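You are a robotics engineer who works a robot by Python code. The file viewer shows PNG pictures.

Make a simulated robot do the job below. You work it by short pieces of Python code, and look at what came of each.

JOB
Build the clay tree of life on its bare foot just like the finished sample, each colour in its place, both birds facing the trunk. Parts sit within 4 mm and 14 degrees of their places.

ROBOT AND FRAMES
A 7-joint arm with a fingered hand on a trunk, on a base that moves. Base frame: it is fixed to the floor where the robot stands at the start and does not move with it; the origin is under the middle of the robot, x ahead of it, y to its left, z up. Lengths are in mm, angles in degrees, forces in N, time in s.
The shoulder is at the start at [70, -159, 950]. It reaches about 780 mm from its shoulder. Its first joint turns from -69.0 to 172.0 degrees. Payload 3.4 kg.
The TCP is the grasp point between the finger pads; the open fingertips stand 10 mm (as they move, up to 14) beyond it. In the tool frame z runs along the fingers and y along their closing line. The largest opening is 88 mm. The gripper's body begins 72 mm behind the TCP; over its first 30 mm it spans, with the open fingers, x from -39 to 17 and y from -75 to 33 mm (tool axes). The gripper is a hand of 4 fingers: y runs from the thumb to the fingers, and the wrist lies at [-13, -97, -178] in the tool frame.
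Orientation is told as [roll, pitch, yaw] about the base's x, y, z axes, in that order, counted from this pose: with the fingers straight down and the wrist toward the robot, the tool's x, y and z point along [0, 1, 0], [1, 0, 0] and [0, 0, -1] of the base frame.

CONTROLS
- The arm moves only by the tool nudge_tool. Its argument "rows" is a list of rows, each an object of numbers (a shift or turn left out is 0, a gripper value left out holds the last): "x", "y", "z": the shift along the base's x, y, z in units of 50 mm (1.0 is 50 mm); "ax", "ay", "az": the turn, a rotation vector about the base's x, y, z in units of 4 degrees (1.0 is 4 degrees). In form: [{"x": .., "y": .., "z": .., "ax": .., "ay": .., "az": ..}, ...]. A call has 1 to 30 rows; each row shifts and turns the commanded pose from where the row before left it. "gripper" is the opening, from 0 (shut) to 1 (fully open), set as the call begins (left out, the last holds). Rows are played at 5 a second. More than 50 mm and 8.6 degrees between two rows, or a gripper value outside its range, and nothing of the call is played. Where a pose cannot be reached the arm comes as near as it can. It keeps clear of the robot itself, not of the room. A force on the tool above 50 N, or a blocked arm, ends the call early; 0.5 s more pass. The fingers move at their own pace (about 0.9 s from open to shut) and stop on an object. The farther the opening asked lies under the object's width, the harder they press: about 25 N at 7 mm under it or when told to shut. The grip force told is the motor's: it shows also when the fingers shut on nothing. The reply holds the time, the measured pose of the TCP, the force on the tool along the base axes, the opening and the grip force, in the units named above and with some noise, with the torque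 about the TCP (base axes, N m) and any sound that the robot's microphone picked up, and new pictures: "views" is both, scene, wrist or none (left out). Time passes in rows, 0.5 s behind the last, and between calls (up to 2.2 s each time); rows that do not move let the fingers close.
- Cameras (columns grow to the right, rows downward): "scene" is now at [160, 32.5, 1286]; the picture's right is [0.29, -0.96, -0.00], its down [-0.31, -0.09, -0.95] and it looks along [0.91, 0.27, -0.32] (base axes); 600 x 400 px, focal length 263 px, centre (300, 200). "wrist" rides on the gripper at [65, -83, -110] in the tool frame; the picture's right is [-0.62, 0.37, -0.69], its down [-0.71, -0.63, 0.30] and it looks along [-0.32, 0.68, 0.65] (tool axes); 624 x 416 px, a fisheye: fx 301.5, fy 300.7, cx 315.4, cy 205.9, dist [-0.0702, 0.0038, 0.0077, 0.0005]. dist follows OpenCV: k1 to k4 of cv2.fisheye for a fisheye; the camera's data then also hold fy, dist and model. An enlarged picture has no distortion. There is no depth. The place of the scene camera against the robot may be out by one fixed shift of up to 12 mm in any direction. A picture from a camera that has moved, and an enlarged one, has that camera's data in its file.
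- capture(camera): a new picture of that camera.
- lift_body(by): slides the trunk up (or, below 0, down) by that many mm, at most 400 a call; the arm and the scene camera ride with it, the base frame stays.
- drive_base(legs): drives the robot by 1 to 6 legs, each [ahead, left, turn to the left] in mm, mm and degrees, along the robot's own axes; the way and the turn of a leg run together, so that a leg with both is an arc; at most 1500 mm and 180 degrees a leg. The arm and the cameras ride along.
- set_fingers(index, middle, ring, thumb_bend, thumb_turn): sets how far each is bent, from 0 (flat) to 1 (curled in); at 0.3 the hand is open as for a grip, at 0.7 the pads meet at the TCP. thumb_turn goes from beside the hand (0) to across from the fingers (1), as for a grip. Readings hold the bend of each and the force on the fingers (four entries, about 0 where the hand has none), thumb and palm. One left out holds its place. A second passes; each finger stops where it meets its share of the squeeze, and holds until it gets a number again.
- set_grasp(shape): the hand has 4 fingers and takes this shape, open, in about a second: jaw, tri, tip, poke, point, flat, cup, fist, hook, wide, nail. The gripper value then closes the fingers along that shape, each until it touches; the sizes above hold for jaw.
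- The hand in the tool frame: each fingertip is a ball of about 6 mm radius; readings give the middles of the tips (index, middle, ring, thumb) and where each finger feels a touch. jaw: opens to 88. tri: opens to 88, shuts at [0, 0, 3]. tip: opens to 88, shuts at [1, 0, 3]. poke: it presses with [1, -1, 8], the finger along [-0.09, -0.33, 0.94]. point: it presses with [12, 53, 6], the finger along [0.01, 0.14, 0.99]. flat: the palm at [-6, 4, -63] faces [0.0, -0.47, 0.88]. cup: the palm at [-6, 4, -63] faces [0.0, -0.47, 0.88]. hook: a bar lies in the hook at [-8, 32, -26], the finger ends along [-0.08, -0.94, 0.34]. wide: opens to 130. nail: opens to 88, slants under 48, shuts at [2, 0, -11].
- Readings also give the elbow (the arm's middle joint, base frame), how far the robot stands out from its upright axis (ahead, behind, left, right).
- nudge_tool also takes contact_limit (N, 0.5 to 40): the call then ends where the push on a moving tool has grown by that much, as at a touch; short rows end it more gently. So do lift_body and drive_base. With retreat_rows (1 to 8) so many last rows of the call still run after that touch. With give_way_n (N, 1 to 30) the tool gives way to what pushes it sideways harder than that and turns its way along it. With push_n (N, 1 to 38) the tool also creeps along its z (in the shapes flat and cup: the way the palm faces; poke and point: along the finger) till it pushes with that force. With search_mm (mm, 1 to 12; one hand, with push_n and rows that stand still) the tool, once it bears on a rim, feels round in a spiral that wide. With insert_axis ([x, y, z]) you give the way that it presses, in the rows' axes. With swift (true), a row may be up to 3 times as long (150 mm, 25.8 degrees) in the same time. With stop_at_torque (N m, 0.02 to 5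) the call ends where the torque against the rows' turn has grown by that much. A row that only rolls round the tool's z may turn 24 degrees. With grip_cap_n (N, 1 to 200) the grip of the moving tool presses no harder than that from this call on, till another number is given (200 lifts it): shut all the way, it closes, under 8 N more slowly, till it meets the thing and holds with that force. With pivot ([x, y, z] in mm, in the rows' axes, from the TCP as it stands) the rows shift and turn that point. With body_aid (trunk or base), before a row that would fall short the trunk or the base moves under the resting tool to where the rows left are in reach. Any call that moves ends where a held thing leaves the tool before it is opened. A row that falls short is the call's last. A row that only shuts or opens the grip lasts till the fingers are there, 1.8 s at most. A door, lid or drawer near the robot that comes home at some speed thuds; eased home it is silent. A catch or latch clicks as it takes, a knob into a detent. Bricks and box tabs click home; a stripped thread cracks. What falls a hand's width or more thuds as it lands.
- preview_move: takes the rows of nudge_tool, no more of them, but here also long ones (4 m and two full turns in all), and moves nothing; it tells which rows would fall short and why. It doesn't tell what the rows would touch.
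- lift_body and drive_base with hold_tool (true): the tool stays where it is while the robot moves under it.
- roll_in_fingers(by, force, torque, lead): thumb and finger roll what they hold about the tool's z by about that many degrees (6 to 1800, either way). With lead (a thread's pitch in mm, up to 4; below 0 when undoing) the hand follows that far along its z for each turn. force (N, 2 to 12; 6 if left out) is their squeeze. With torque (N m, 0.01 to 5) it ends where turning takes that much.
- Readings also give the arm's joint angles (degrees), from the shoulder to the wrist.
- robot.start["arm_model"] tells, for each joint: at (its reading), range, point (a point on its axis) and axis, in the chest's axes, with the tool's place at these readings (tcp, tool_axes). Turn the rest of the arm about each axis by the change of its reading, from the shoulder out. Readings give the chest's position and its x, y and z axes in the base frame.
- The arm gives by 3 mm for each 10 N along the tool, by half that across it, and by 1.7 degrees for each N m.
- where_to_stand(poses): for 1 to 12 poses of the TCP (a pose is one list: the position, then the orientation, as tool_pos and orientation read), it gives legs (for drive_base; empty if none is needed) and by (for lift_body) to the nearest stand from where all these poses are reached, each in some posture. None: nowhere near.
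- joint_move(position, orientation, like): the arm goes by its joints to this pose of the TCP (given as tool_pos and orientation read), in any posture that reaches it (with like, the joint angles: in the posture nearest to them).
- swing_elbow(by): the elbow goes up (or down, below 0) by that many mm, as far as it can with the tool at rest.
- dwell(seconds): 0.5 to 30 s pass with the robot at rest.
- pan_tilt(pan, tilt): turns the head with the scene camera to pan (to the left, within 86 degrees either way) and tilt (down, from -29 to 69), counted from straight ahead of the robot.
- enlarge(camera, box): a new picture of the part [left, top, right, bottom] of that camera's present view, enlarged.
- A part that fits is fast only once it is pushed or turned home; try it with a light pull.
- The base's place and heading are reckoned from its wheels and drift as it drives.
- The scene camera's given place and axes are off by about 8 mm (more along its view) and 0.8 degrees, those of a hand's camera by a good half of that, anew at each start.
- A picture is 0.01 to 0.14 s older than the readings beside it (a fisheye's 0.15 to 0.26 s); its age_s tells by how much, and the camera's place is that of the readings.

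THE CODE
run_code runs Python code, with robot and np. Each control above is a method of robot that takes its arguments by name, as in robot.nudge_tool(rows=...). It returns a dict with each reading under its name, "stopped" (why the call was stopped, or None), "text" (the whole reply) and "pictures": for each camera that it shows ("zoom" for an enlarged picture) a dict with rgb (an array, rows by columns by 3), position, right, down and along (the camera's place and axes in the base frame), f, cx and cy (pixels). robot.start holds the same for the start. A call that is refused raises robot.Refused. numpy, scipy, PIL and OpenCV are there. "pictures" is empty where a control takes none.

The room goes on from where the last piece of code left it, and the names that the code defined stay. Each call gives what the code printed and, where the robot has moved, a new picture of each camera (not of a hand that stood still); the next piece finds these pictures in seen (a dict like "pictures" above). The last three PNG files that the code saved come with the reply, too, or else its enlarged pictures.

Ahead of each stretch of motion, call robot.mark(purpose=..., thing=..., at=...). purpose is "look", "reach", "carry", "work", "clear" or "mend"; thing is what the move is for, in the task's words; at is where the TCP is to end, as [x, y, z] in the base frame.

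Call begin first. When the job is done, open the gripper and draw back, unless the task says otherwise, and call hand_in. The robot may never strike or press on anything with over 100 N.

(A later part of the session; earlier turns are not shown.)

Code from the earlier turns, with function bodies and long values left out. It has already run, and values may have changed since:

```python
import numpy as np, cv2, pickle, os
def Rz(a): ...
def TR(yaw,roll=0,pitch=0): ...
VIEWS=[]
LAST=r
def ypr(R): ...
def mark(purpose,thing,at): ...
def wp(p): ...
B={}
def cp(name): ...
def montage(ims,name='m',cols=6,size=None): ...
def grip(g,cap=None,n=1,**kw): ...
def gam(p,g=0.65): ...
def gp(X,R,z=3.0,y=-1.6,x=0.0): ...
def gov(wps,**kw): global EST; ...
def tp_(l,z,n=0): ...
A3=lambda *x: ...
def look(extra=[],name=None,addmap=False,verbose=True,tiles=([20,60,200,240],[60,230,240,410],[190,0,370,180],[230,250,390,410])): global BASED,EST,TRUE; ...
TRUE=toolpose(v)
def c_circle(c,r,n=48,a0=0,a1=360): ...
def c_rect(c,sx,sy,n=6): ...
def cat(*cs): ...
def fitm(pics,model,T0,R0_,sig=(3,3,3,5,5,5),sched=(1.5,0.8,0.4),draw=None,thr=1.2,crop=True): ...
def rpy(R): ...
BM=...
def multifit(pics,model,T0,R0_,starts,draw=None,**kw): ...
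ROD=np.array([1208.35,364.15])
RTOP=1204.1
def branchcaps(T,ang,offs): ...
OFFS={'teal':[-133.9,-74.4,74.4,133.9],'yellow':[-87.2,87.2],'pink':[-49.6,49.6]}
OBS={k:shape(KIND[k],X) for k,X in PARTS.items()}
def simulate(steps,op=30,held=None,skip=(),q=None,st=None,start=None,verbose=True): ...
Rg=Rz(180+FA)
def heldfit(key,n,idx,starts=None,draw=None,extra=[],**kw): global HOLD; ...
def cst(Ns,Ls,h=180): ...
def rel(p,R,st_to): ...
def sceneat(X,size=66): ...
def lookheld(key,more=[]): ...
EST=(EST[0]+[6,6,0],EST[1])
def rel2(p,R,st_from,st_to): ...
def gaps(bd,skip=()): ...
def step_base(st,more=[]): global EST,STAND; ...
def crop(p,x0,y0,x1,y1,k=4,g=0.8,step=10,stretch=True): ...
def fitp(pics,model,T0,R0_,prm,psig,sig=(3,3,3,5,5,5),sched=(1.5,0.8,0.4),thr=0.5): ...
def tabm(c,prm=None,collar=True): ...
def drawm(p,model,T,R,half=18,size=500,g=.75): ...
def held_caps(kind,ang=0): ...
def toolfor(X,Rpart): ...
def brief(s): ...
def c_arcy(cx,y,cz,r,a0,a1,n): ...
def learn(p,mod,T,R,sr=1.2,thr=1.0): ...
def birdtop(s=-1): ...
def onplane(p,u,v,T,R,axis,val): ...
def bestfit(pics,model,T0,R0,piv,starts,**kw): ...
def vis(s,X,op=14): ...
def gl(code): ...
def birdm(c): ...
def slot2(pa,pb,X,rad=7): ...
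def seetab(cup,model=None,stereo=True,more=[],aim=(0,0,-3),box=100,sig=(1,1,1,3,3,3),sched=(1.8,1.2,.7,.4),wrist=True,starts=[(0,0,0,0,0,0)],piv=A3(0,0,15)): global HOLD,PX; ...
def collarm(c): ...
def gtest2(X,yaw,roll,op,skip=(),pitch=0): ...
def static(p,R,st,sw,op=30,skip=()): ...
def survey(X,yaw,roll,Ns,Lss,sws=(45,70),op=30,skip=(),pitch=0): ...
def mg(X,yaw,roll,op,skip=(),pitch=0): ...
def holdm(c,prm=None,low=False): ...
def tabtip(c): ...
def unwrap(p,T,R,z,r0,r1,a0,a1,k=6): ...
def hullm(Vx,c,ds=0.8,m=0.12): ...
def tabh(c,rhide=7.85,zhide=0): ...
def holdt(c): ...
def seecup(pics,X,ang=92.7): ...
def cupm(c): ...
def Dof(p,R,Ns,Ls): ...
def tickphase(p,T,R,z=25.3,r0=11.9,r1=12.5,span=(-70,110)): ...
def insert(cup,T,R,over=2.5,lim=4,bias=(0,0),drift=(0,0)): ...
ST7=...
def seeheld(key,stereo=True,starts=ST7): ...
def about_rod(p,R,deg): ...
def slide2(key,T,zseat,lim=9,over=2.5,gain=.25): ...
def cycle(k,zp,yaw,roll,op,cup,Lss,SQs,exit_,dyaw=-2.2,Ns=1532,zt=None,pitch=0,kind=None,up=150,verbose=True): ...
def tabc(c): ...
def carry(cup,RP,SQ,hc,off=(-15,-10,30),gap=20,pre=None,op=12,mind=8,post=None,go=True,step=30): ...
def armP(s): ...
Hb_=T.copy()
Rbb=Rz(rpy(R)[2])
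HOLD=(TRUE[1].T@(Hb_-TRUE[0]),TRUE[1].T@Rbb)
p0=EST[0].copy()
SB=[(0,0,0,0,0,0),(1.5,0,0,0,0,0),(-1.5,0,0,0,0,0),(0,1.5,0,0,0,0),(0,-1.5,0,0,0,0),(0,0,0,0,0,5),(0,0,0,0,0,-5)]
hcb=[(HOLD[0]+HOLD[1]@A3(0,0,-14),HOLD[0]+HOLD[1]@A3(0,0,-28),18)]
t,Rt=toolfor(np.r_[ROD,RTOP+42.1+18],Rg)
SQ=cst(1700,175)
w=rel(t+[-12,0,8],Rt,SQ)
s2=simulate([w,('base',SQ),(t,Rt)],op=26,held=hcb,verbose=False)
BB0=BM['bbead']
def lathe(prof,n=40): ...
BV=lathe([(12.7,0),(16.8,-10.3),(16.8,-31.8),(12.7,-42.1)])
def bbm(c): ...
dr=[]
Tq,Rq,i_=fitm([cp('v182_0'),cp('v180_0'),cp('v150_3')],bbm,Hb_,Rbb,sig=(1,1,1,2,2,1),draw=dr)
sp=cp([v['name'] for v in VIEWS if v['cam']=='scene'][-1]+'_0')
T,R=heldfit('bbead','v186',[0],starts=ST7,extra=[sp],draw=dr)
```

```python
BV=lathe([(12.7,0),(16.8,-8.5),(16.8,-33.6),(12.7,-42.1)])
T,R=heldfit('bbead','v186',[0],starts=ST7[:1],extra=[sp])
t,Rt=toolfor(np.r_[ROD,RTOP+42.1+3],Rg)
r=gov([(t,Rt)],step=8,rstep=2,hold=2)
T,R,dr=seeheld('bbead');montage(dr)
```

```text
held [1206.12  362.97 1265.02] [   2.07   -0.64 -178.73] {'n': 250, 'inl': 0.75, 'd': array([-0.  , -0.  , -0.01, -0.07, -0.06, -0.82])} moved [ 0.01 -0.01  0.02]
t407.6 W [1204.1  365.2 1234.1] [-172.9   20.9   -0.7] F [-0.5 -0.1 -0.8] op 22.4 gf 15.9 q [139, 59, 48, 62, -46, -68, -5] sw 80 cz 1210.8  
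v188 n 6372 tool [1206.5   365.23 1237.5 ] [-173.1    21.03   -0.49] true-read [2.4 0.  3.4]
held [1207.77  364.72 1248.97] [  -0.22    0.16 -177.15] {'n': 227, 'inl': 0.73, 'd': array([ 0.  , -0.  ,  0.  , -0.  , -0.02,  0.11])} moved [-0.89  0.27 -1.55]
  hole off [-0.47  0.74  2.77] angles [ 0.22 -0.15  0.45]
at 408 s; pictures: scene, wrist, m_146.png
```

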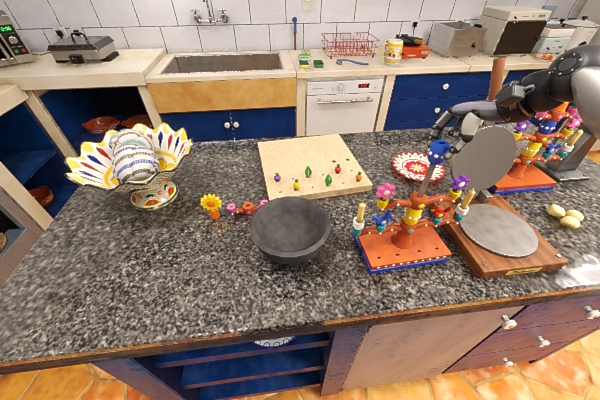

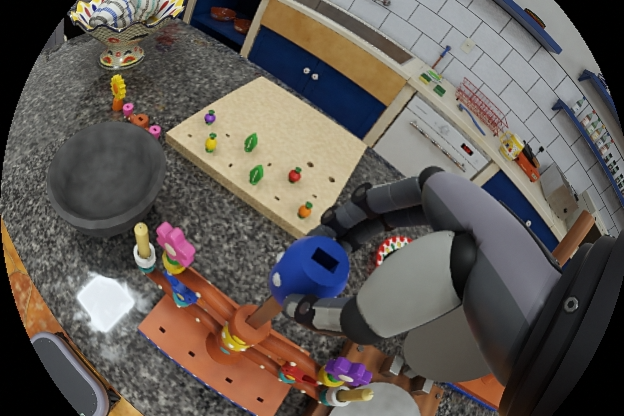

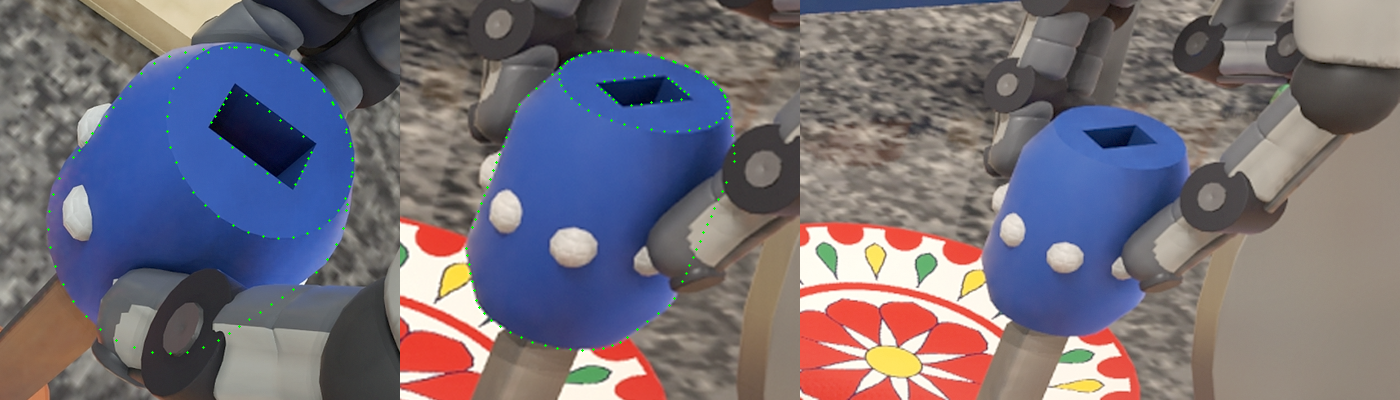

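```python
p0=EST[0]+[0.5,-0.7,0]
r=gov([(p0+[0,0,-2],None),(p0+[0,0,-46],None)],step=5,blend=0,ease=False,contact_limit=5,hold=2)
T,R,dr=seeheld('bbead');print(r['stopped'],LAST['finger forces']);montage(dr)
```

```text
t410.2 W [1204.3  364.2 1187.1] [-173.    20.9   -0.7] F [-0.2  1.   0.1] op 22.9 gf 15.9 q [137, 63, 46, 69, -47, -62, -6] sw 79 cz 1210.6  
v190 n 5826 tool [1206.88  364.57 1190.87] [-173.08   20.88   -0.48] true-read [2.6 0.4 3.8]
held [1208.62  363.64 1203.59] [  -0.34    0.02 -177.99] {'n': 243, 'inl': 0.84, 'd': array([ 0.  ,  0.  , -0.  ,  0.  ,  0.02,  0.13])} moved [ 0.46 -0.41  1.25]
  hole off [  0.28  -0.26 -42.61] angles [ 0.34 -0.01 -0.39]
None [7.8, 7.9, 0.1, 0.0, 15.5, 0.1]
at 410 s; pictures: scene, wrist, m_147.png
```

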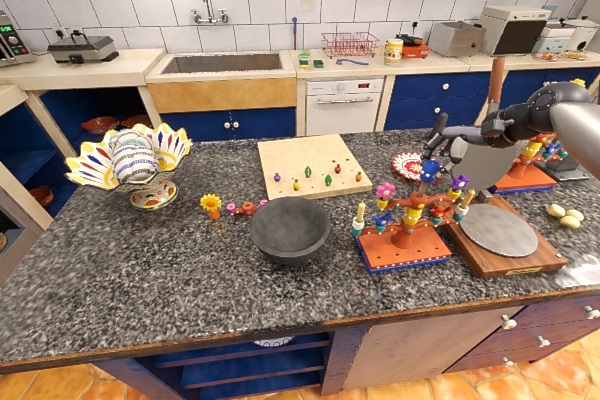

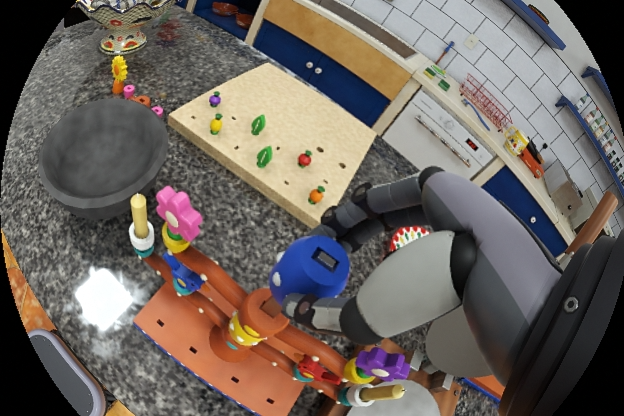

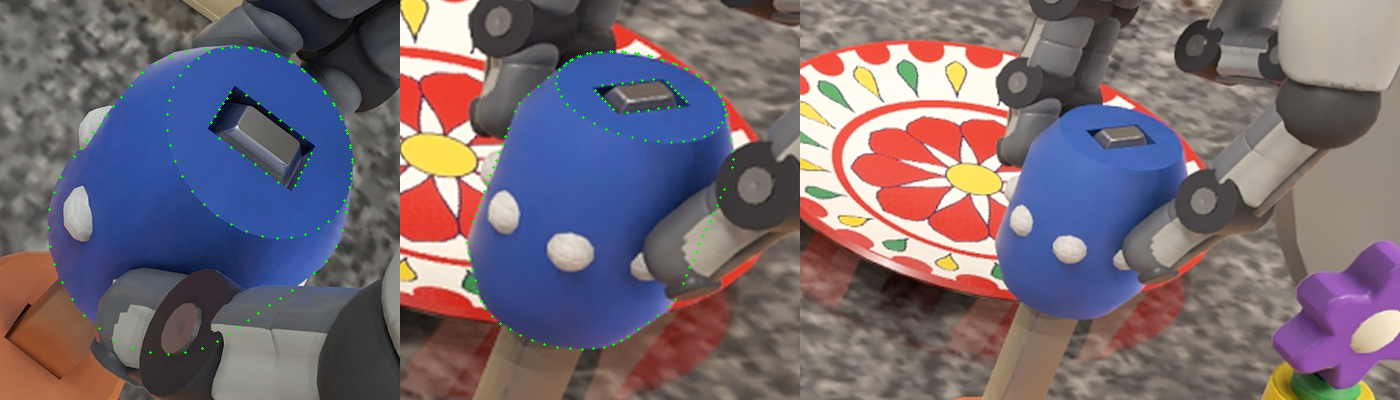

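```python
r=slide2('bbead',T,1113.8,over=2.5)
T,R,dr=seeheld('bbead');print(r['stopped'],LAST['finger forces'],'bottom',T[2]-42.1);montage(dr)
OBS['bbead']=[(np.r_[ROD,1128],np.r_[ROD,1142],17.5)]
Hp=B['phub'].copy();Rk=TR(183.5,25);tk=gp(Hp-[0,0,11],Rk,y=-2.8)
ex=[(EST[0]+[0,0,84],EST[1]),(A3(1170,290,1236),TR(184,23))]
for Ls in(70,110):
    SP=cst(1545,Ls);w=rel(tk+[15,0,150],Rk,SP)
    s=simulate(ex+[w,('base',SP),(tk+[0,0,50],Rk),(tk,Rk)],op=50,skip=('pink',),verbose=False);print(Ls,w[0].round(),brief(s))
```

```text
F [-0.2  1.   0.1]
t412.4 W [1204.   364.4 1145.9] [-173.    20.9   -0.7] F [-2.4  1.1  0.7] op 22.9 gf 16.2 q [135, 66, 44, 73, -48, -57, -7] sw 78 cz 1210.6  
t413.6 W [1204.8  364.7 1137.8] [-173.    20.9   -0.8] F [-1.   0.   1.5] op 23.0 gf 16.2 q [134, 66, 44, 73, -47, -56, -7] sw 77 cz 1209.9  
v192 n 4731 tool [1206.99  364.8  1141.84] [-173.04   20.89   -0.51] true-read [2.2 0.1 4. ]
held [1208.89  363.66 1155.  ] [  -0.19   -0.18 -178.04] {'n': 187, 'inl': 0.9, 'd': array([ 0.  ,  0.01, -0.  ,  0.01, -0.  , -0.22])} moved [ 0.15 -0.21  0.44]
  hole off [  0.41  -0.36 -91.2 ] angles [ 0.18  0.18 -0.44]
None [8.2, 8.2, 0.1, 0.0, 15.1, 0.1] bottom 1112.902794685517
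70 [1178.   65. 1097.] mm (31, 1) D 518 head 337 arm [(8, 'molc', 'flange')] [(9, 'bbead', 'thumb1'), (10, 'floor', 'middle1')] sw 29 q [116, 18, 22, 87, -61, 3, 53]
110 [1177.   25. 1097.] mm (30, 2) D 518 head 317 arm [(8, 'molc', 'flange')] [(9, 'bbead', 'thumb1'), (10, 'floor', 'middle1')] sw 19 q [118, 7, 18, 86, -58, 7, 60]
at 414 s; pictures: scene, wrist, m_148.png
```

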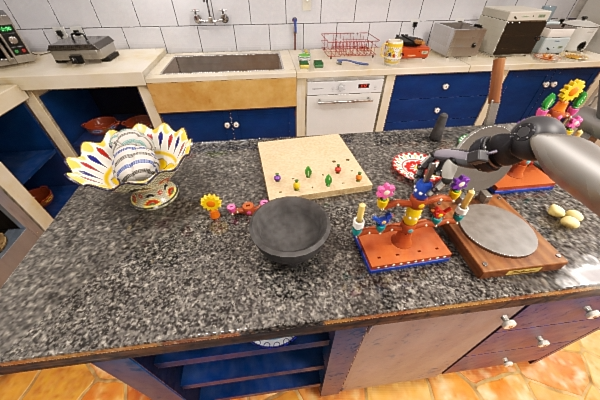

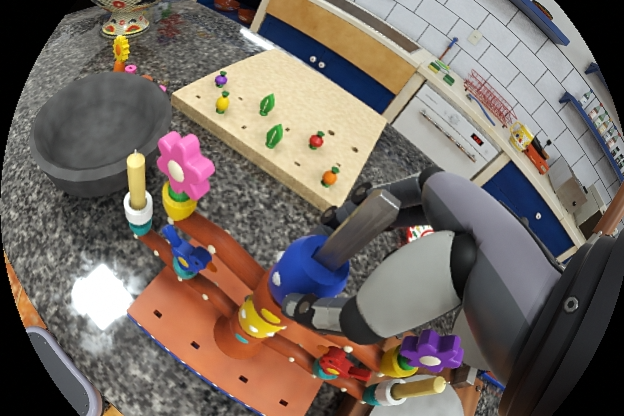

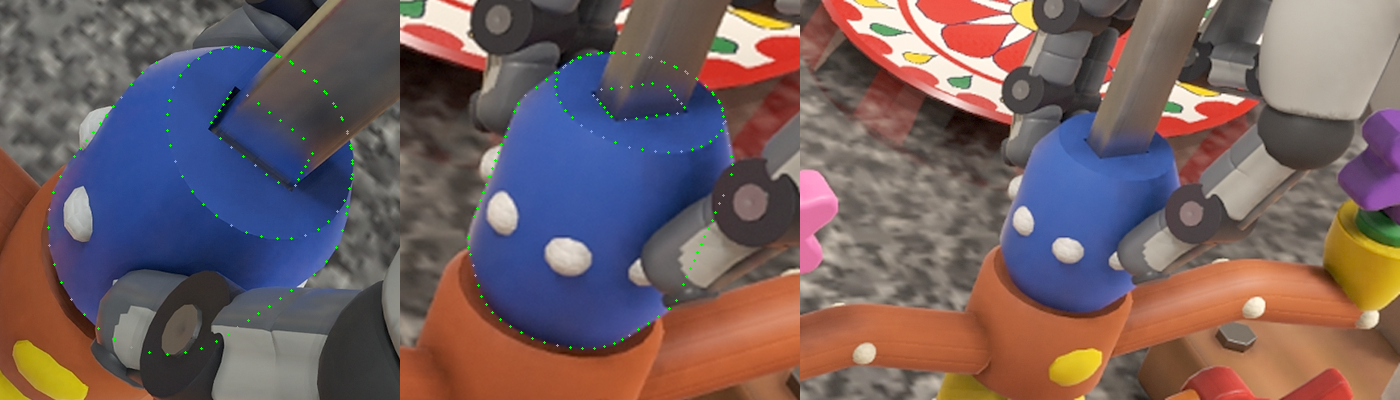

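```python
for yaw,roll in[(183.5,10),(183.5,0),(183.5,-10),(165,10),(155,12)]:
    Rk=TR(yaw,roll);tk=gp(Hp-[0,0,11],Rk,y=-2.8);SP=cst(1545,70);w=rel(tk+[15,0,150],Rk,SP)
    s=simulate(ex+[w,('base',SP),(tk+[0,0,50],Rk),(tk,Rk)],op=50,skip=('pink','bbead'),verbose=False);print(yaw,roll,brief(s),gtest2(Hp-[0,0,11],yaw,roll,50)[:2])
    Rp=TR(yaw-1.1,roll);top=gp(np.r_[ROD,RTOP+19+18],Rp,y=-2.5);seat=gp(np.r_[ROD,1174.7],Rp,y=-2.5);SQ=cst(1705,175)
    s2=simulate([(tk+[0,0,110],Rk),(rel2(top+[-12,0,8],Rp,SP,SQ)[0],Rp),('base',SQ),(top,Rp),(seat,Rp)],op=46,q=s['q'],st=s['st'],start=s['start'],skip=('pink','floor','molc'),verbose=False);print('   ',brief(s2),vis(s2,np.r_[ROD,1186]))
```

```text
183.5 10 mm (12, 2) D 518 head 284 arm [(25, 'molc', 'flange')] [(13, 'rod', 'thenar')] sw -6 q [123, -11, 0, 88, -70, 10, 84] [('pink', (6, 'thumb1')), ('ARM-molc', (24, 'flange'))]
    mm (15, 2) D 523 head 283 arm [] [(15, 'rod', 'thumb1'), (19, 'bbead', 'thumb1')] sw 73 q [143, 60, 38, 75, -58, -56, 3] [(6, 'thumb2'), (7, 'thumb1')]
183.5 0 mm (21, 2) D 518 head 279 arm [(37, 'molc', 'flange')] [(13, 'rod', 'thenar')] sw 12 q [122, -2, 15, 87, -98, -13, 96] [('pink', (6, 'thumb1')), ('ARM-molc', (37, 'flange'))]
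    mm (19, 1) D 511 head 285 arm [] [(11, 'rod', 'ring2'), (19, 'bbead', 'thumb1')] sw 64 q [150, 54, 28, 80, -63, -51, 6] [(4, 'thumb2'), (5, 'thumb1')]
183.5 -10 mm (19, 2) D 518 head 260 arm [] [(13, 'rod', 'thenar')] sw 14 q [121, -4, 19, 85, -95, -25, 88] [('pink', (6, 'thumb1'))]
    mm (15, 1) D 498 head 272 arm [] [(8, 'rod', 'ring2'), (19, 'bbead', 'thumb1')] sw 56 q [153, 49, 22, 85, -70, -48, 12] [(-3, 'cam'), (2, 'thumb2')]
165 10 mm (15, 2) D 518 head 255 arm [(29, 'molc', 'flange')] [(13, 'rod', 'thenar')] sw 5 q [124, -7, 10, 89, -107, -12, 132] [('pink', (6, 'thumb1')), ('ARM-molc', (28, 'flange'))]
    mm (12, 2) D 501 head 257 arm [] [(15, 'rod', 'thumb1'), (19, 'bbead', 'thumb1')] sw 58 q [155, 52, 19, 84, -63, -47, 30] [(2, 'thumb2'), (3, 'thumb1')]
155 12 mm (11, 2) D 518 head 237 arm [(29, 'molc', 'flange')] [(13, 'rod', 'thenar')] sw 0 q [124, -12, 8, 90, -99, -14, 138] [('pink', (6, 'thumb1')), ('ARM-molc', (29, 'flange'))]
    mm (11, 1) D 492 head 246 arm [] [(15, 'rod', 'thumb1'), (19, 'bbead', 'thumb1')] sw 53 q [158, 48, 14, 87, -66, -44, 44] [(0, 'thumb2'), (2, 'thumb1')]
at 414 s; pictures: none, as the robot has not moved
```

```python
ex=[(EST[0]+[0,0,84],EST[1]),(A3(1160,290,1236),TR(184,18))]
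for yaw,roll in[(183.5,8)]:
  for Ns,Ls in[(1600,40),(1620,40),(1620,80),(1600,110)]:
    Rk=TR(yaw,roll);tk=gp(Hp-[0,0,11],Rk,y=-2.8);SP=cst(Ns,Ls);w=rel(tk+[15,0,150],Rk,SP)
    s=simulate(ex+[w,('base',SP),(tk+[0,0,50],Rk),(tk,Rk)],op=50,skip=('pink','bbead'),verbose=False);print(Ns,Ls,w[0].round(),brief(s))
    Rp=TR(yaw-1.1,roll);top=gp(np.r_[ROD,RTOP+19+18],Rp,y=-2.5);seat=gp(np.r_[ROD,1174.7],Rp,y=-2.5);SQ=cst(1705,150)
    s2=simulate([(tk+[0,0,160],Rk),(rel2(top+[-12,0,8],Rp,SP,SQ)[0],Rp),('base',SQ),(top,Rp),(seat,Rp)],op=46,q=s['q'],st=s['st'],start=s['start'],skip=('pink','floor','molc'),verbose=False);print('   ',brief(s2),vis(s2,np.r_[ROD,1186]))
```

```text
1600 40 [1123.   95. 1097.] mm (31, 1) D 518 head 327 arm [(27, 'molc', 'flange')] [(13, 'rod', 'thenar')] sw 30 q [111, 13, 27, 70, -67, -16, 49]
    mm (26, 1) D 532 head 331 arm [] [(14, 'rod', 'ring2'), (19, 'bbead', 'thumb1')] sw 72 q [142, 60, 37, 71, -57, -57, -1] [(6, 'thumb2'), (7, 'thumb1')]
1620 40 [1103.   95. 1097.] mm (31, 1) D 522 head 333 arm [(27, 'molc', 'flange')] [(13, 'rod', 'thenar')] sw 35 q [106, 13, 32, 61, -62, -20, 39]
    mm (26, 1) D 532 head 336 arm [] [(14, 'rod', 'ring2'), (19, 'bbead', 'thumb1')] sw 72 q [142, 60, 37, 71, -58, -57, -1] [(6, 'thumb2'), (7, 'thumb1')]
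1620 80 [1103.   55. 1097.] mm (30, 2) D 526 head 322 arm [(27, 'molc', 'flange')] [(13, 'rod', 'thenar')] sw 33 q [105, 7, 31, 59, -62, -21, 44]
    mm (26, 1) D 532 head 327 arm [] [(14, 'rod', 'ring2'), (19, 'bbead', 'thumb1')] sw 72 q [143, 60, 37, 71, -57, -56, -1] [(6, 'thumb2'), (7, 'thumb1')]
1600 110 [1123.   25. 1097.] mm (25, 2) D 518 head 305 arm [(27, 'molc', 'flange')] [(13, 'rod', 'thenar')] sw 26 q [110, 2, 26, 65, -66, -18, 57]
    mm (26, 1) D 532 head 312 arm [] [(14, 'rod', 'ring2'), (19, 'bbead', 'thumb1')] sw 72 q [143, 60, 36, 71, -57, -56, -2] [(6, 'thumb2'), (7, 'thumb1')]
at 414 s; pictures: none, as the robot has not moved
```

```python
Rk=TR(183.5,8);tk=gp(Hp-[0,0,11],Rk,y=-2.8);SP=cst(1620,80);w=rel(tk+[15,0,150],Rk,SP)
mark('clear','blue bead',ex[0][0])
grip(52/88,200)
r=gov(ex[:1],step=22)
mark('reach','pink branch',tk)
r=gov(ex[1:]+[w],step=34,rstep=7,blend=30)
n=step_base(SP)
r=gov([(tk+[0,0,70],Rk),(tk+[0,0,34],Rk)],step=22,blend=12,hold=2)
u_=Rz(183.5)@A3(0,1,0)
n=look([(Hp,104),(Hp+u_*49.6+[0,0,4],90)]);print(TRUE[0]-tk)
sp=sceneat(Hp,60);pics=[cp(n+'_0'),cp(n+'_1'),sp];dr=[]
T,R,i_=multifit(pics,BM['pink'],Hp,Rz(183.5),ST7[:3],sched=(2.5,1.5,.8,.4),draw=dr);print(T-Hp,rpy(R),i_)
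montage(dr+[gam(sceneat(tp_(0,1110),100))])
```

```text
t415.1 W [1206.2  364.9 1136.6] [-173.    20.9   -0.7] F [-0.6  0.2  1.1] op 52.5 gf 0.0 q [134, 66, 44, 73, -48, -56, -7] sw 77 cz 1209.8  
   tips [[7.2, 32.1, 3.5], [-6.6, 31.9, 3.0], [-21.3, -5.2, -46.4], [-0.6, -33.2, 3.2]] ff [0.0, 0.0, 0.1, 0.1, 0.1, 0.1] tq [0.02, 0.0, -0.02]
t416.8 W [1204.9  365.4 1221.6] [-173.    20.9   -0.7] F [ 0.2 -0.3 -0.8] op 52.5 gf 0.1 q [138, 60, 48, 64, -46, -67, -5] sw 80 cz 1209.8  
t419.7 W [1099.5   53.2 1092.1] [-176.5    7.9    0. ] F [-0.3 -0.1  0.4] op 52.5 gf 0.1 q [123, 13, 39, 68, -59, -35, 41] sw 39 cz 1211.2  
t421.3 W [1025.4  -43.6 1092.5] [-176.3    7.9    0. ] F [ 0.2 -0.1  0.1] op 52.5 gf 0.0 q [123, 13, 39, 68, -59, -35, 41] sw 39 cz 1212.5  
base [1688.5  -83.  -179.7] wanted [1689.9  -78.6  180. ] [722.0, 257.0, 263.0, 283.0]
rebased [-0.   8.2] base [1694.8  -78.4 -179.8]
v194 n 5715 tool [1031.72  -38.41 1097.45] [-176.31    7.94   -0.06] true-read [ 0. -0.  5.]
t423.2 W [1015.2  -37.7  975.2] [-176.4    7.9   -0.1] F [ 0.2  0.  -0.3] op 52.5 gf 0.1 q [109, 8, 33, 60, -61, -23, 43] sw 34 cz 1212.8  
rebased [-0.   3.2] base [1693.4  -82.  -179.8]
v195 n 4212 tool [1013.91  -40.62  980.06] [-176.31    7.87    0.1 ] true-read [0.  0.  4.9]
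[ 0.46  0.19 33.29]
[-0.43 -0.37 -0.33] [  -0.4     0.37 -177.17] {'n': 253, 'inl': 0.79, 'd': array([-0.01,  0.  , -0.02, -0.  ,  0.01, -0.  ])}
at 423 s; pictures: scene, wrist, m_149.png
```

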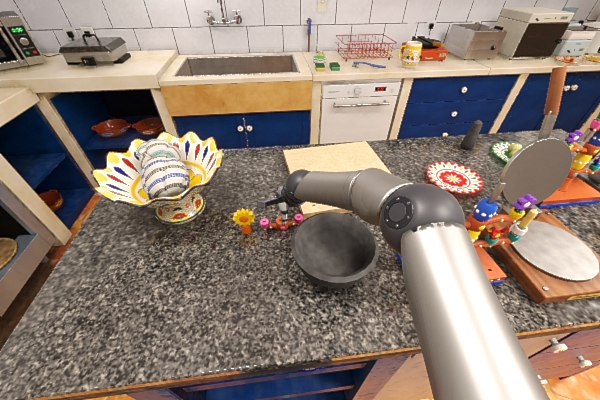

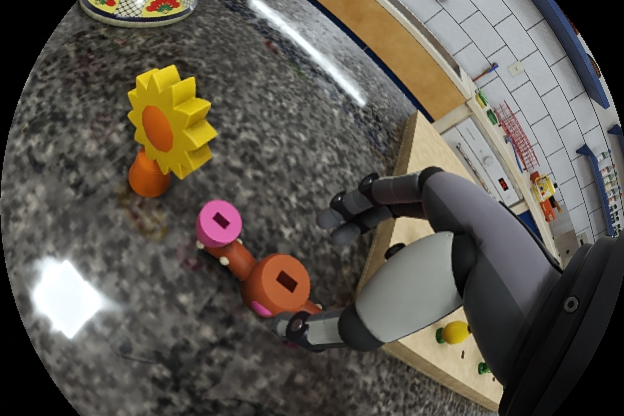

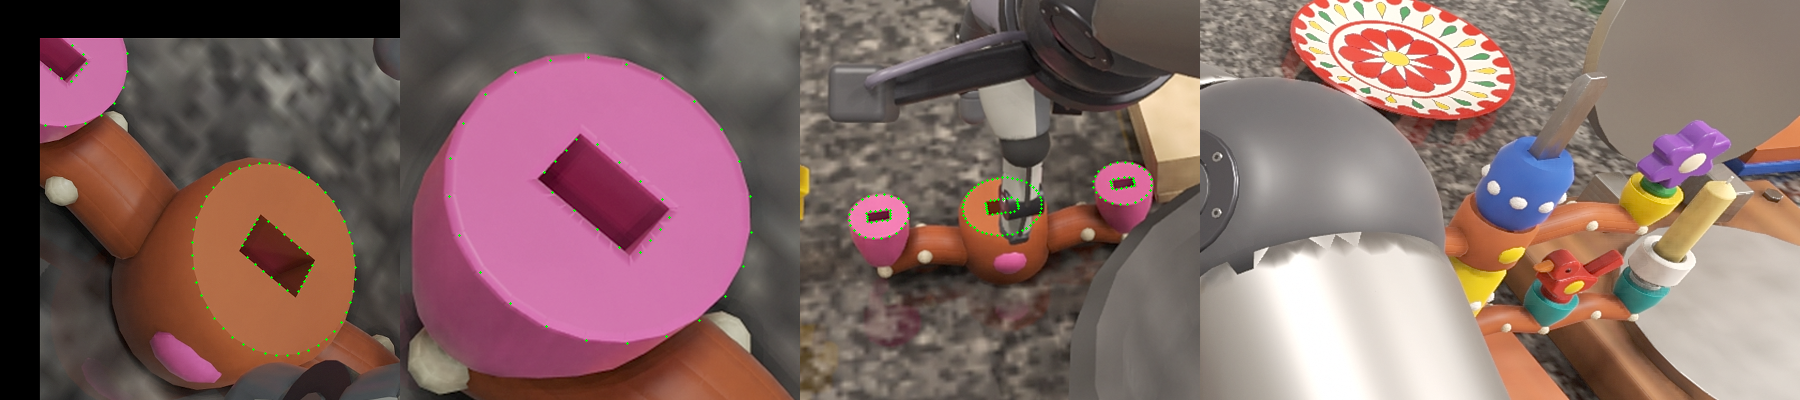

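```python
Hp=T.copy();Rpk=Rz(rpy(R)[2]);Rk=TR(182.9,8);tk=gp(Hp-[0,0,11],Rk,y=-3.2)
s=simulate([(tk,Rk)],op=52,skip=('pink',),verbose=False);print(brief(s))
r=gov([(tk+[0,0,22],Rk),(tk,Rk)],step=10,blend=0,contact_limit=3,hold=2)
HOLD=(EST[1].T@(Hp-EST[0]),EST[1].T@Rpk)
n,idx=lookheld('pink');print(TRUE[0]-tk,r['stopped'],LAST['finger forces'])
HOLD=(TRUE[1].T@(Hp-TRUE[0]),TRUE[1].T@Rpk);dr=[];T,R=heldfit('pink',n,idx,draw=dr,sig=(2,2,.2,.3,.3,2));print(TRUE[1].T@(T-[0,0,11]-TRUE[0]))
montage(dr)
```

```text
mm (31, 2) D 530 head 346 arm [(28, 'molc', 'flange')] [] sw 33 q [104, 8, 32, 57, -62, -21, 44]
t425.2 W [1012.5  -41.7  942.1] [-177.3    8.     0. ] F [-0.   0.1 -0.3] op 52.5 gf 0.0 q [104, 7, 32, 57, -63, -21, 46] sw 33 cz 1210.1  
v198 n 2094 tool [1012.51  -41.15  947.67] [-177.21    7.98    0.16] true-read [-0.   0.6  5.6]
[-0.12  0.03  1.23] None [0.0, 0.1, 0.1, 0.0, 0.1, 0.1]
held [1016.27  -41.74  955.08] [   0.45    0.7  -176.62] {'n': 125, 'inl': 0.74, 'd': array([ 0.42, -0.31,  0.61, -0.41, -0.72,  0.55])} moved [ 0.42 -0.31  0.61]
[ 0.26 -3.72  3.68]
at 425 s; pictures: scene, wrist, m_150.png
```

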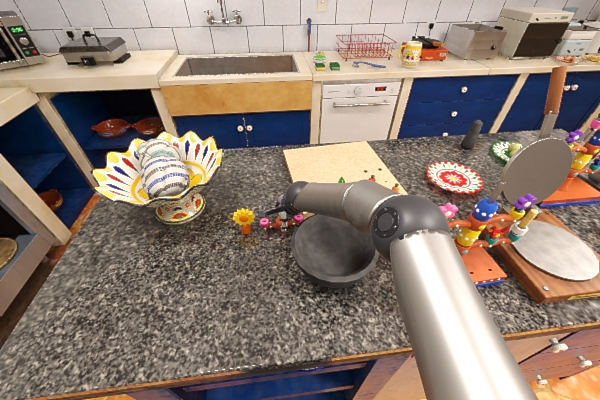

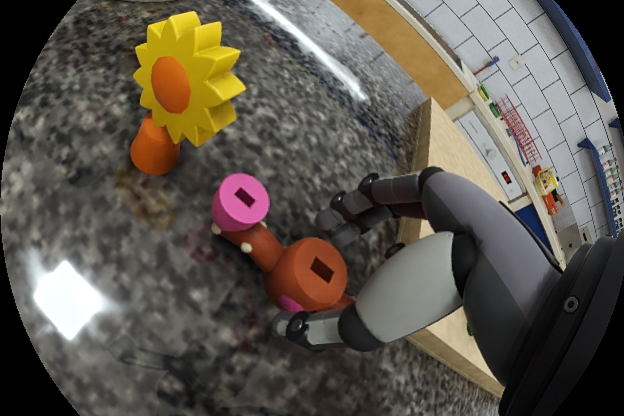

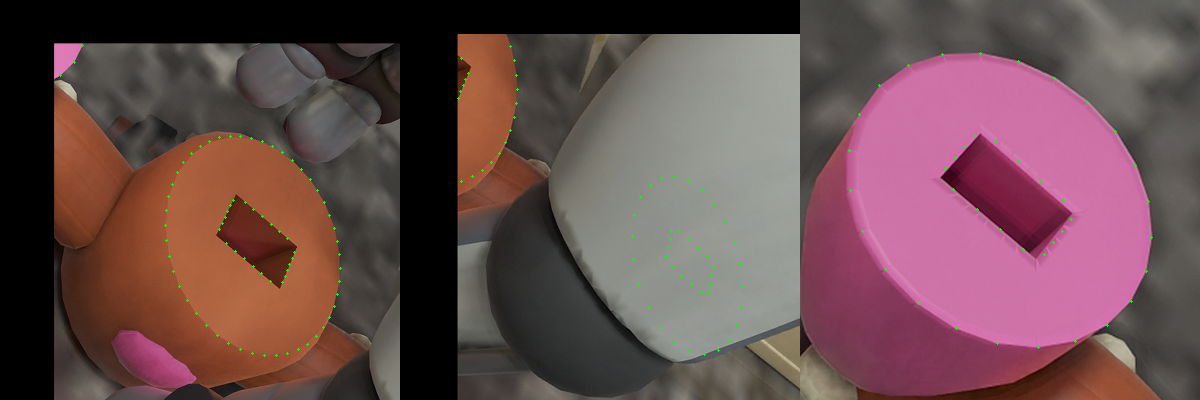

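```python
r=grip(0,18,n=3)
mark('carry','pink branch',np.r_[ROD,1177])
p0=EST[0].copy()
r=gov([(p0+[0,0,20],None),(p0+[0,4,150],None)],step=22,blend=0,hold=2)
T,R,dr=seeheld('pink',starts=ST7+SB[1:3]);print(LAST['finger forces']);montage([dr[0],dr[2],dr[-1]])
OBS.pop('pink',None)
hcb=[(HOLD[0]+HOLD[1]@a,HOLD[0]+HOLD[1]@b,r_) for a,b,r_ in branchcaps(A3(0,0,0),0,OFFS['pink'])]
t,Rt=toolfor(np.r_[ROD,RTOP+30.3+18],Rg);SQ=cst(1705,160);w=rel(t+[-12,0,8],Rt,SQ)
for pre in ([],[(np.r_[EST[0][:2]*.7+w[0][:2]*.3,1200],EST[1])]):
    s2=simulate(pre+[w,('base',SQ),(t,Rt)],op=26,held=hcb,verbose=False);print(w[0].round(),ypr(Rt),brief(s2),vis(s2,np.r_[ROD,RTOP+30],20))
```

```text
t427.3 W [1012.6  -41.9  941.9] [-177.3    8.     0. ] F [-0.1  0.1  0. ] op 27.2 gf 12.7 q [104, 7, 32, 57, -63, -21, 46] sw 33 cz 1210.1  
   tips [[7.2, 16.9, 2.4], [-8.6, 15.2, 3.0], [-21.4, -6.3, -50.8], [-0.2, -25.2, 1.4]] ff [5.1, 5.2, 0.1, 0.0, 10.4, 0.0] tq [0.0, 0.02, 0.02]
t429.6 W [1012.   -39.  1093.7] [-177.3    8.     0. ] F [ 0.  -0.2 -0.5] op 25.9 gf 18.4 q [119, 12, 40, 60, -57, -38, 36] sw 41 cz 1212.9  
v199 n 5913 tool [1011.66  -38.12 1095.17] [-177.2     7.96    0.16] true-read [-0.4  0.9  1.5]
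held [1014.97  -39.01 1103.45] [   0.93    1.06 -179.44] {'n': 260, 'inl': 0.67, 'd': array([ 0.02, -0.  ,  0.03, -0.02,  0.  ,  0.01])} moved [-0.45 -0.31  0.88]
  hole off [-192.81 -403.65 -130.94] angles [-0.91 -1.08 -1.85]
[7.8, 8.7, 0.1, 0.0, 16.2, 0.0]
[1110.  280. 1252.] [-175.34    6.99   -0.87] mm (26, 1) D 527 head 334 arm [] [(12, 'rod', 'held0')] sw 74 q [144, 55, 42, 65, -55, -64, -4] [(4, 'thumb1'), (14, 'thumb2')]
[1110.  280. 1252.] [-175.34    6.99   -0.87] mm (26, 1) D 527 head 332 arm [] [(12, 'rod', 'held0')] sw 75 q [144, 55, 42, 65, -55, -65, -4] [(4, 'thumb1'), (14, 'thumb2')]
at 430 s; pictures: scene, wrist, m_151.png
```

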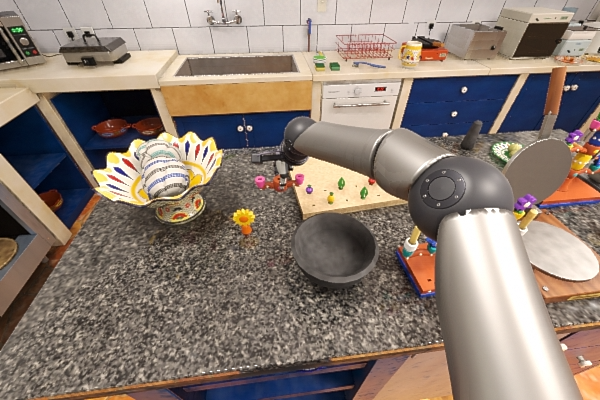

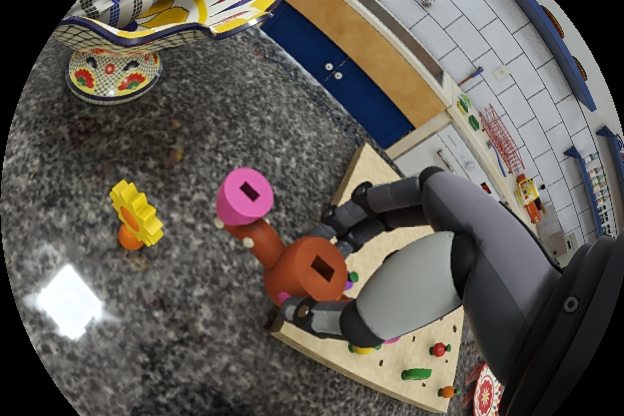

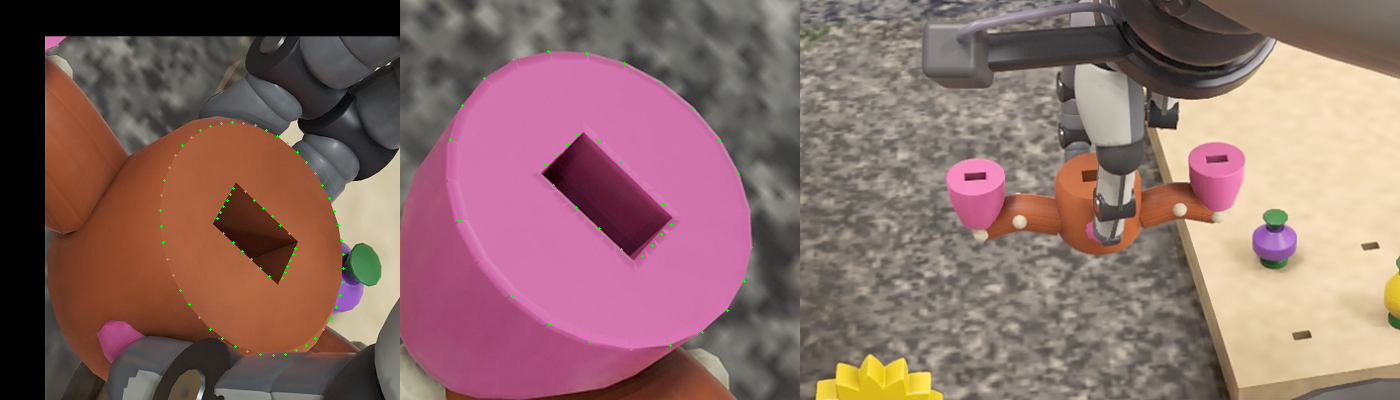

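```python
r=gov(pre+[w],step=30,blend=40)
n=step_base(SQ)
r=gov([(t,Rt)],step=12,hold=2)
T,R,dr=seeheld('pink');montage([dr[0],dr[2],dr[3],dr[-1]],cols=2)
```

```text
t432.8 W [1111.2  280.6 1247.9] [-175.1    7.4   -1. ] F [ 0.3 -1.  -1.3] op 25.8 gf 17.8 q [142, 51, 42, 60, -52, -65, -5] sw 72 cz 1212.1  
t434.7 W [1192.2  364.5 1248.8] [-175.3    6.9   -1.1] F [-0.8 -0.1 -0.8] op 26.5 gf 17.5 q [142, 51, 42, 60, -52, -64, -5] sw 72 cz 1211.9  
base [1773.7    7.7 -180.1] wanted [1774.9    1.4  180. ] [631.0, 247.0, 257.0, 456.0]
rebased [-0.   1.8] base [1771.7    7.7 -180.1]
v201 n 5059 tool [1190.48  364.86 1251.24] [-175.34    7.11   -1.04] true-read [ 0.  -0.   2.4]
t436.1 W [1203.4  361.8 1242.8] [-175.3    6.9   -1.1] F [ 0.3 -0.2 -1.4] op 26.2 gf 18.7 q [146, 55, 40, 67, -55, -63, -2] sw 74 cz 1212.0  
rebased [0.1 0.9] base [1771.7    8.7 -180. ]
v202 n 5191 tool [1202.54  361.59 1244.54] [-175.31    7.     -1.03] true-read [ 0.  -0.   1.7]
held [1205.7   361.06 1252.3 ] [  -0.3    -0.76 -177.56] {'n': 255, 'inl': 0.75, 'd': array([ 0.  , -0.  , -0.  ,  0.01, -0.03, -0.01])} moved [-0.36  0.38 -0.43]
  hole off [-3.05 -2.95 17.9 ] angles [0.27 0.77 0.03]
at 436 s; pictures: scene, wrist, m_152.png
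```

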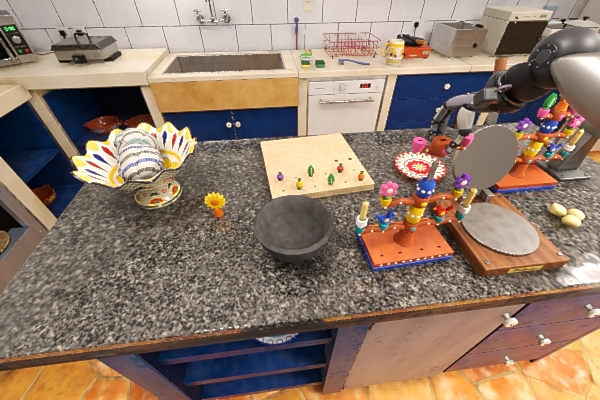

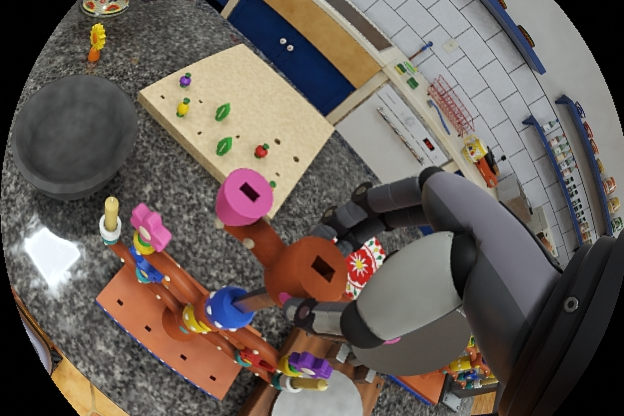

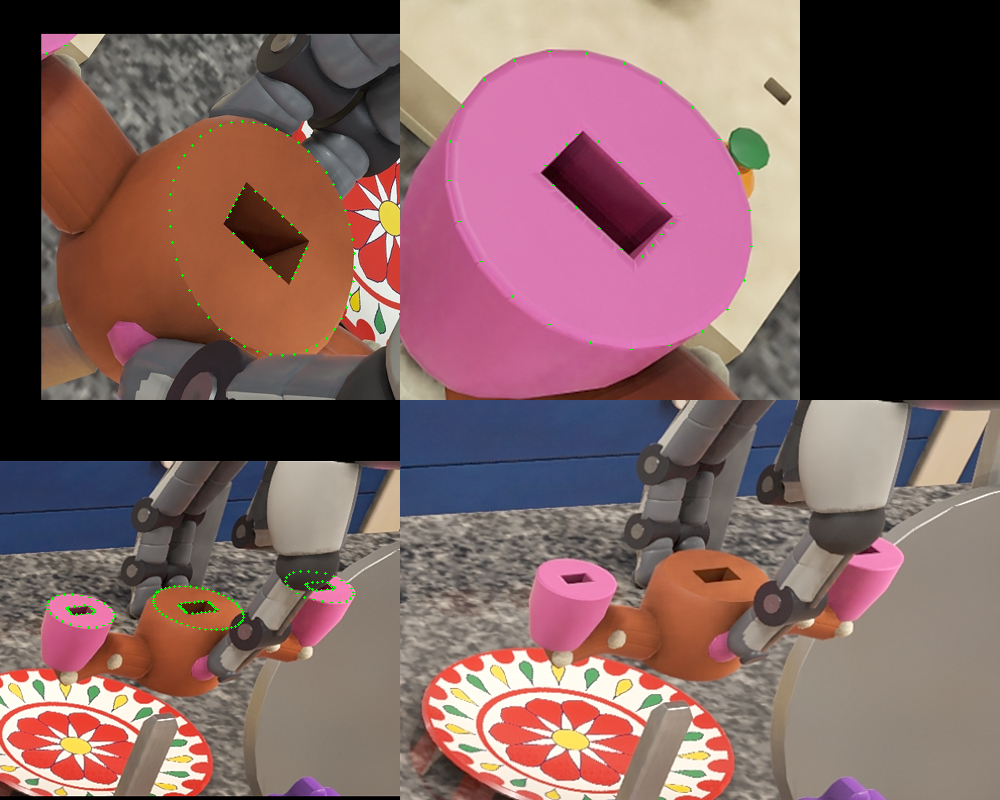

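```python
t,Rt=toolfor(np.r_[ROD,RTOP+30.3+3],Rg)
r=gov([(t,Rt)],step=8,rstep=2,hold=2)
T,R,dr=seeheld('pink');montage([dr[0],dr[2],dr[3],dr[-1]],cols=4,size=360)
```

```text
t437.2 W [1206.6  366.9 1226.5] [-175.2    7.3   -0.2] F [ 0.5  0.2 -0.8] op 26.0 gf 17.9 q [145, 56, 39, 68, -55, -63, -2] sw 74 cz 1212.0  
v204 n 5082 tool [1205.74  365.65 1230.17] [-175.3     7.33   -0.13] true-read [-0.8 -1.3  3.7]
held [1208.82  365.01 1237.63] [   0.3    -0.64 -178.18] {'n': 266, 'inl': 0.67, 'd': array([ 0.  ,  0.  , -0.01,  0.02,  0.07, -0.04])} moved [ 0.05 -0.13 -0.35]
  hole off [0.14 0.69 3.23] angles [-0.32  0.63 -0.58]
at 437 s; pictures: scene, wrist, m_153.png
```

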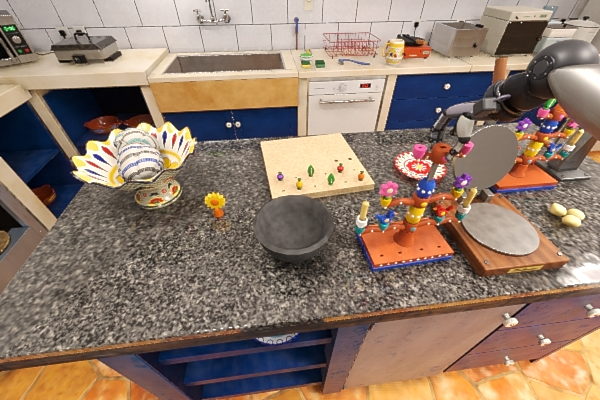

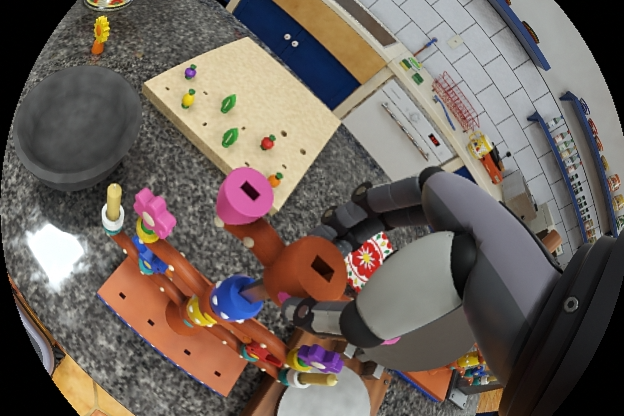

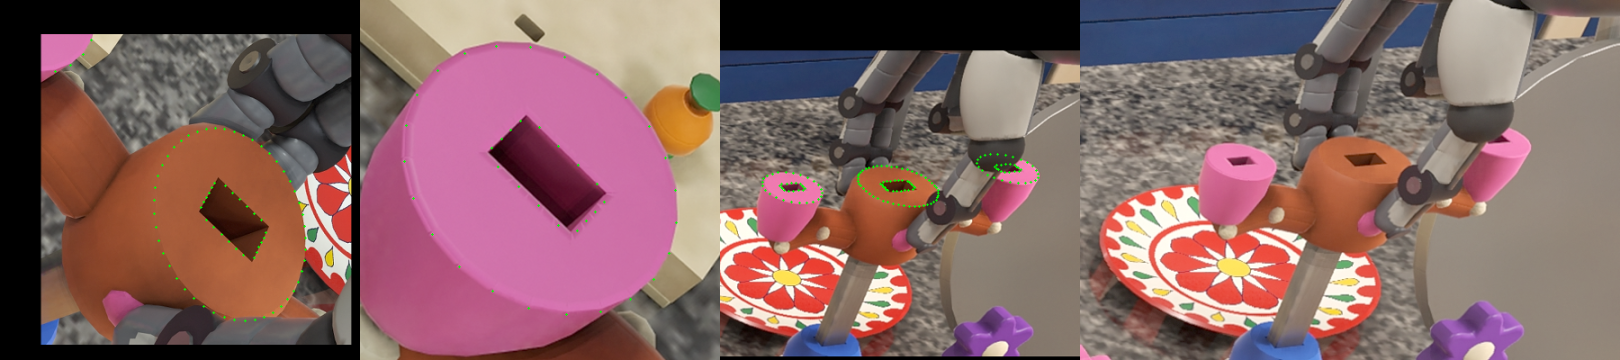

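```python
p0=EST[0]+[-0.1,-0.7,0]
r=gov([(p0+[0,0,-2],None),(p0+[0,0,-45],None),(p0+[0,0,-54.5],None)],step=5,blend=0,ease=False,contact_limit=4,hold=2)
T,R,dr=seeheld('pink');print(r['stopped'],LAST['finger forces'],'bottom',T[2]-30.3);montage([dr[0],dr[2],dr[3],dr[-1]],cols=4,size=360)
```

```text
t440.0 W [1205.7  365.8 1173.4] [-175.2    7.3   -0.3] F [0.2 0.5 0.2] op 26.0 gf 18.3 q [144, 60, 35, 75, -58, -55, -1] sw 72 cz 1212.1  
v206 n 4335 tool [1205.07  364.38 1176.95] [-175.28    7.33   -0.19] true-read [-0.6 -1.4  3.5]
held [1208.13  363.61 1184.61] [  -0.21   -0.28 -178.43] {'n': 233, 'inl': 0.65, 'd': array([-0.04,  0.01, -0.04,  0.03, -0.02, -0.02])} moved [-0.03 -0.13  0.21]
  hole off [ -0.37  -0.43 -49.79] angles [ 0.2   0.28 -0.83]
None [8.5, 8.2, 0.0, 0.0, 15.3, 0.0] bottom 1154.3103815910927
at 440 s; pictures: scene, wrist, m_154.png
```

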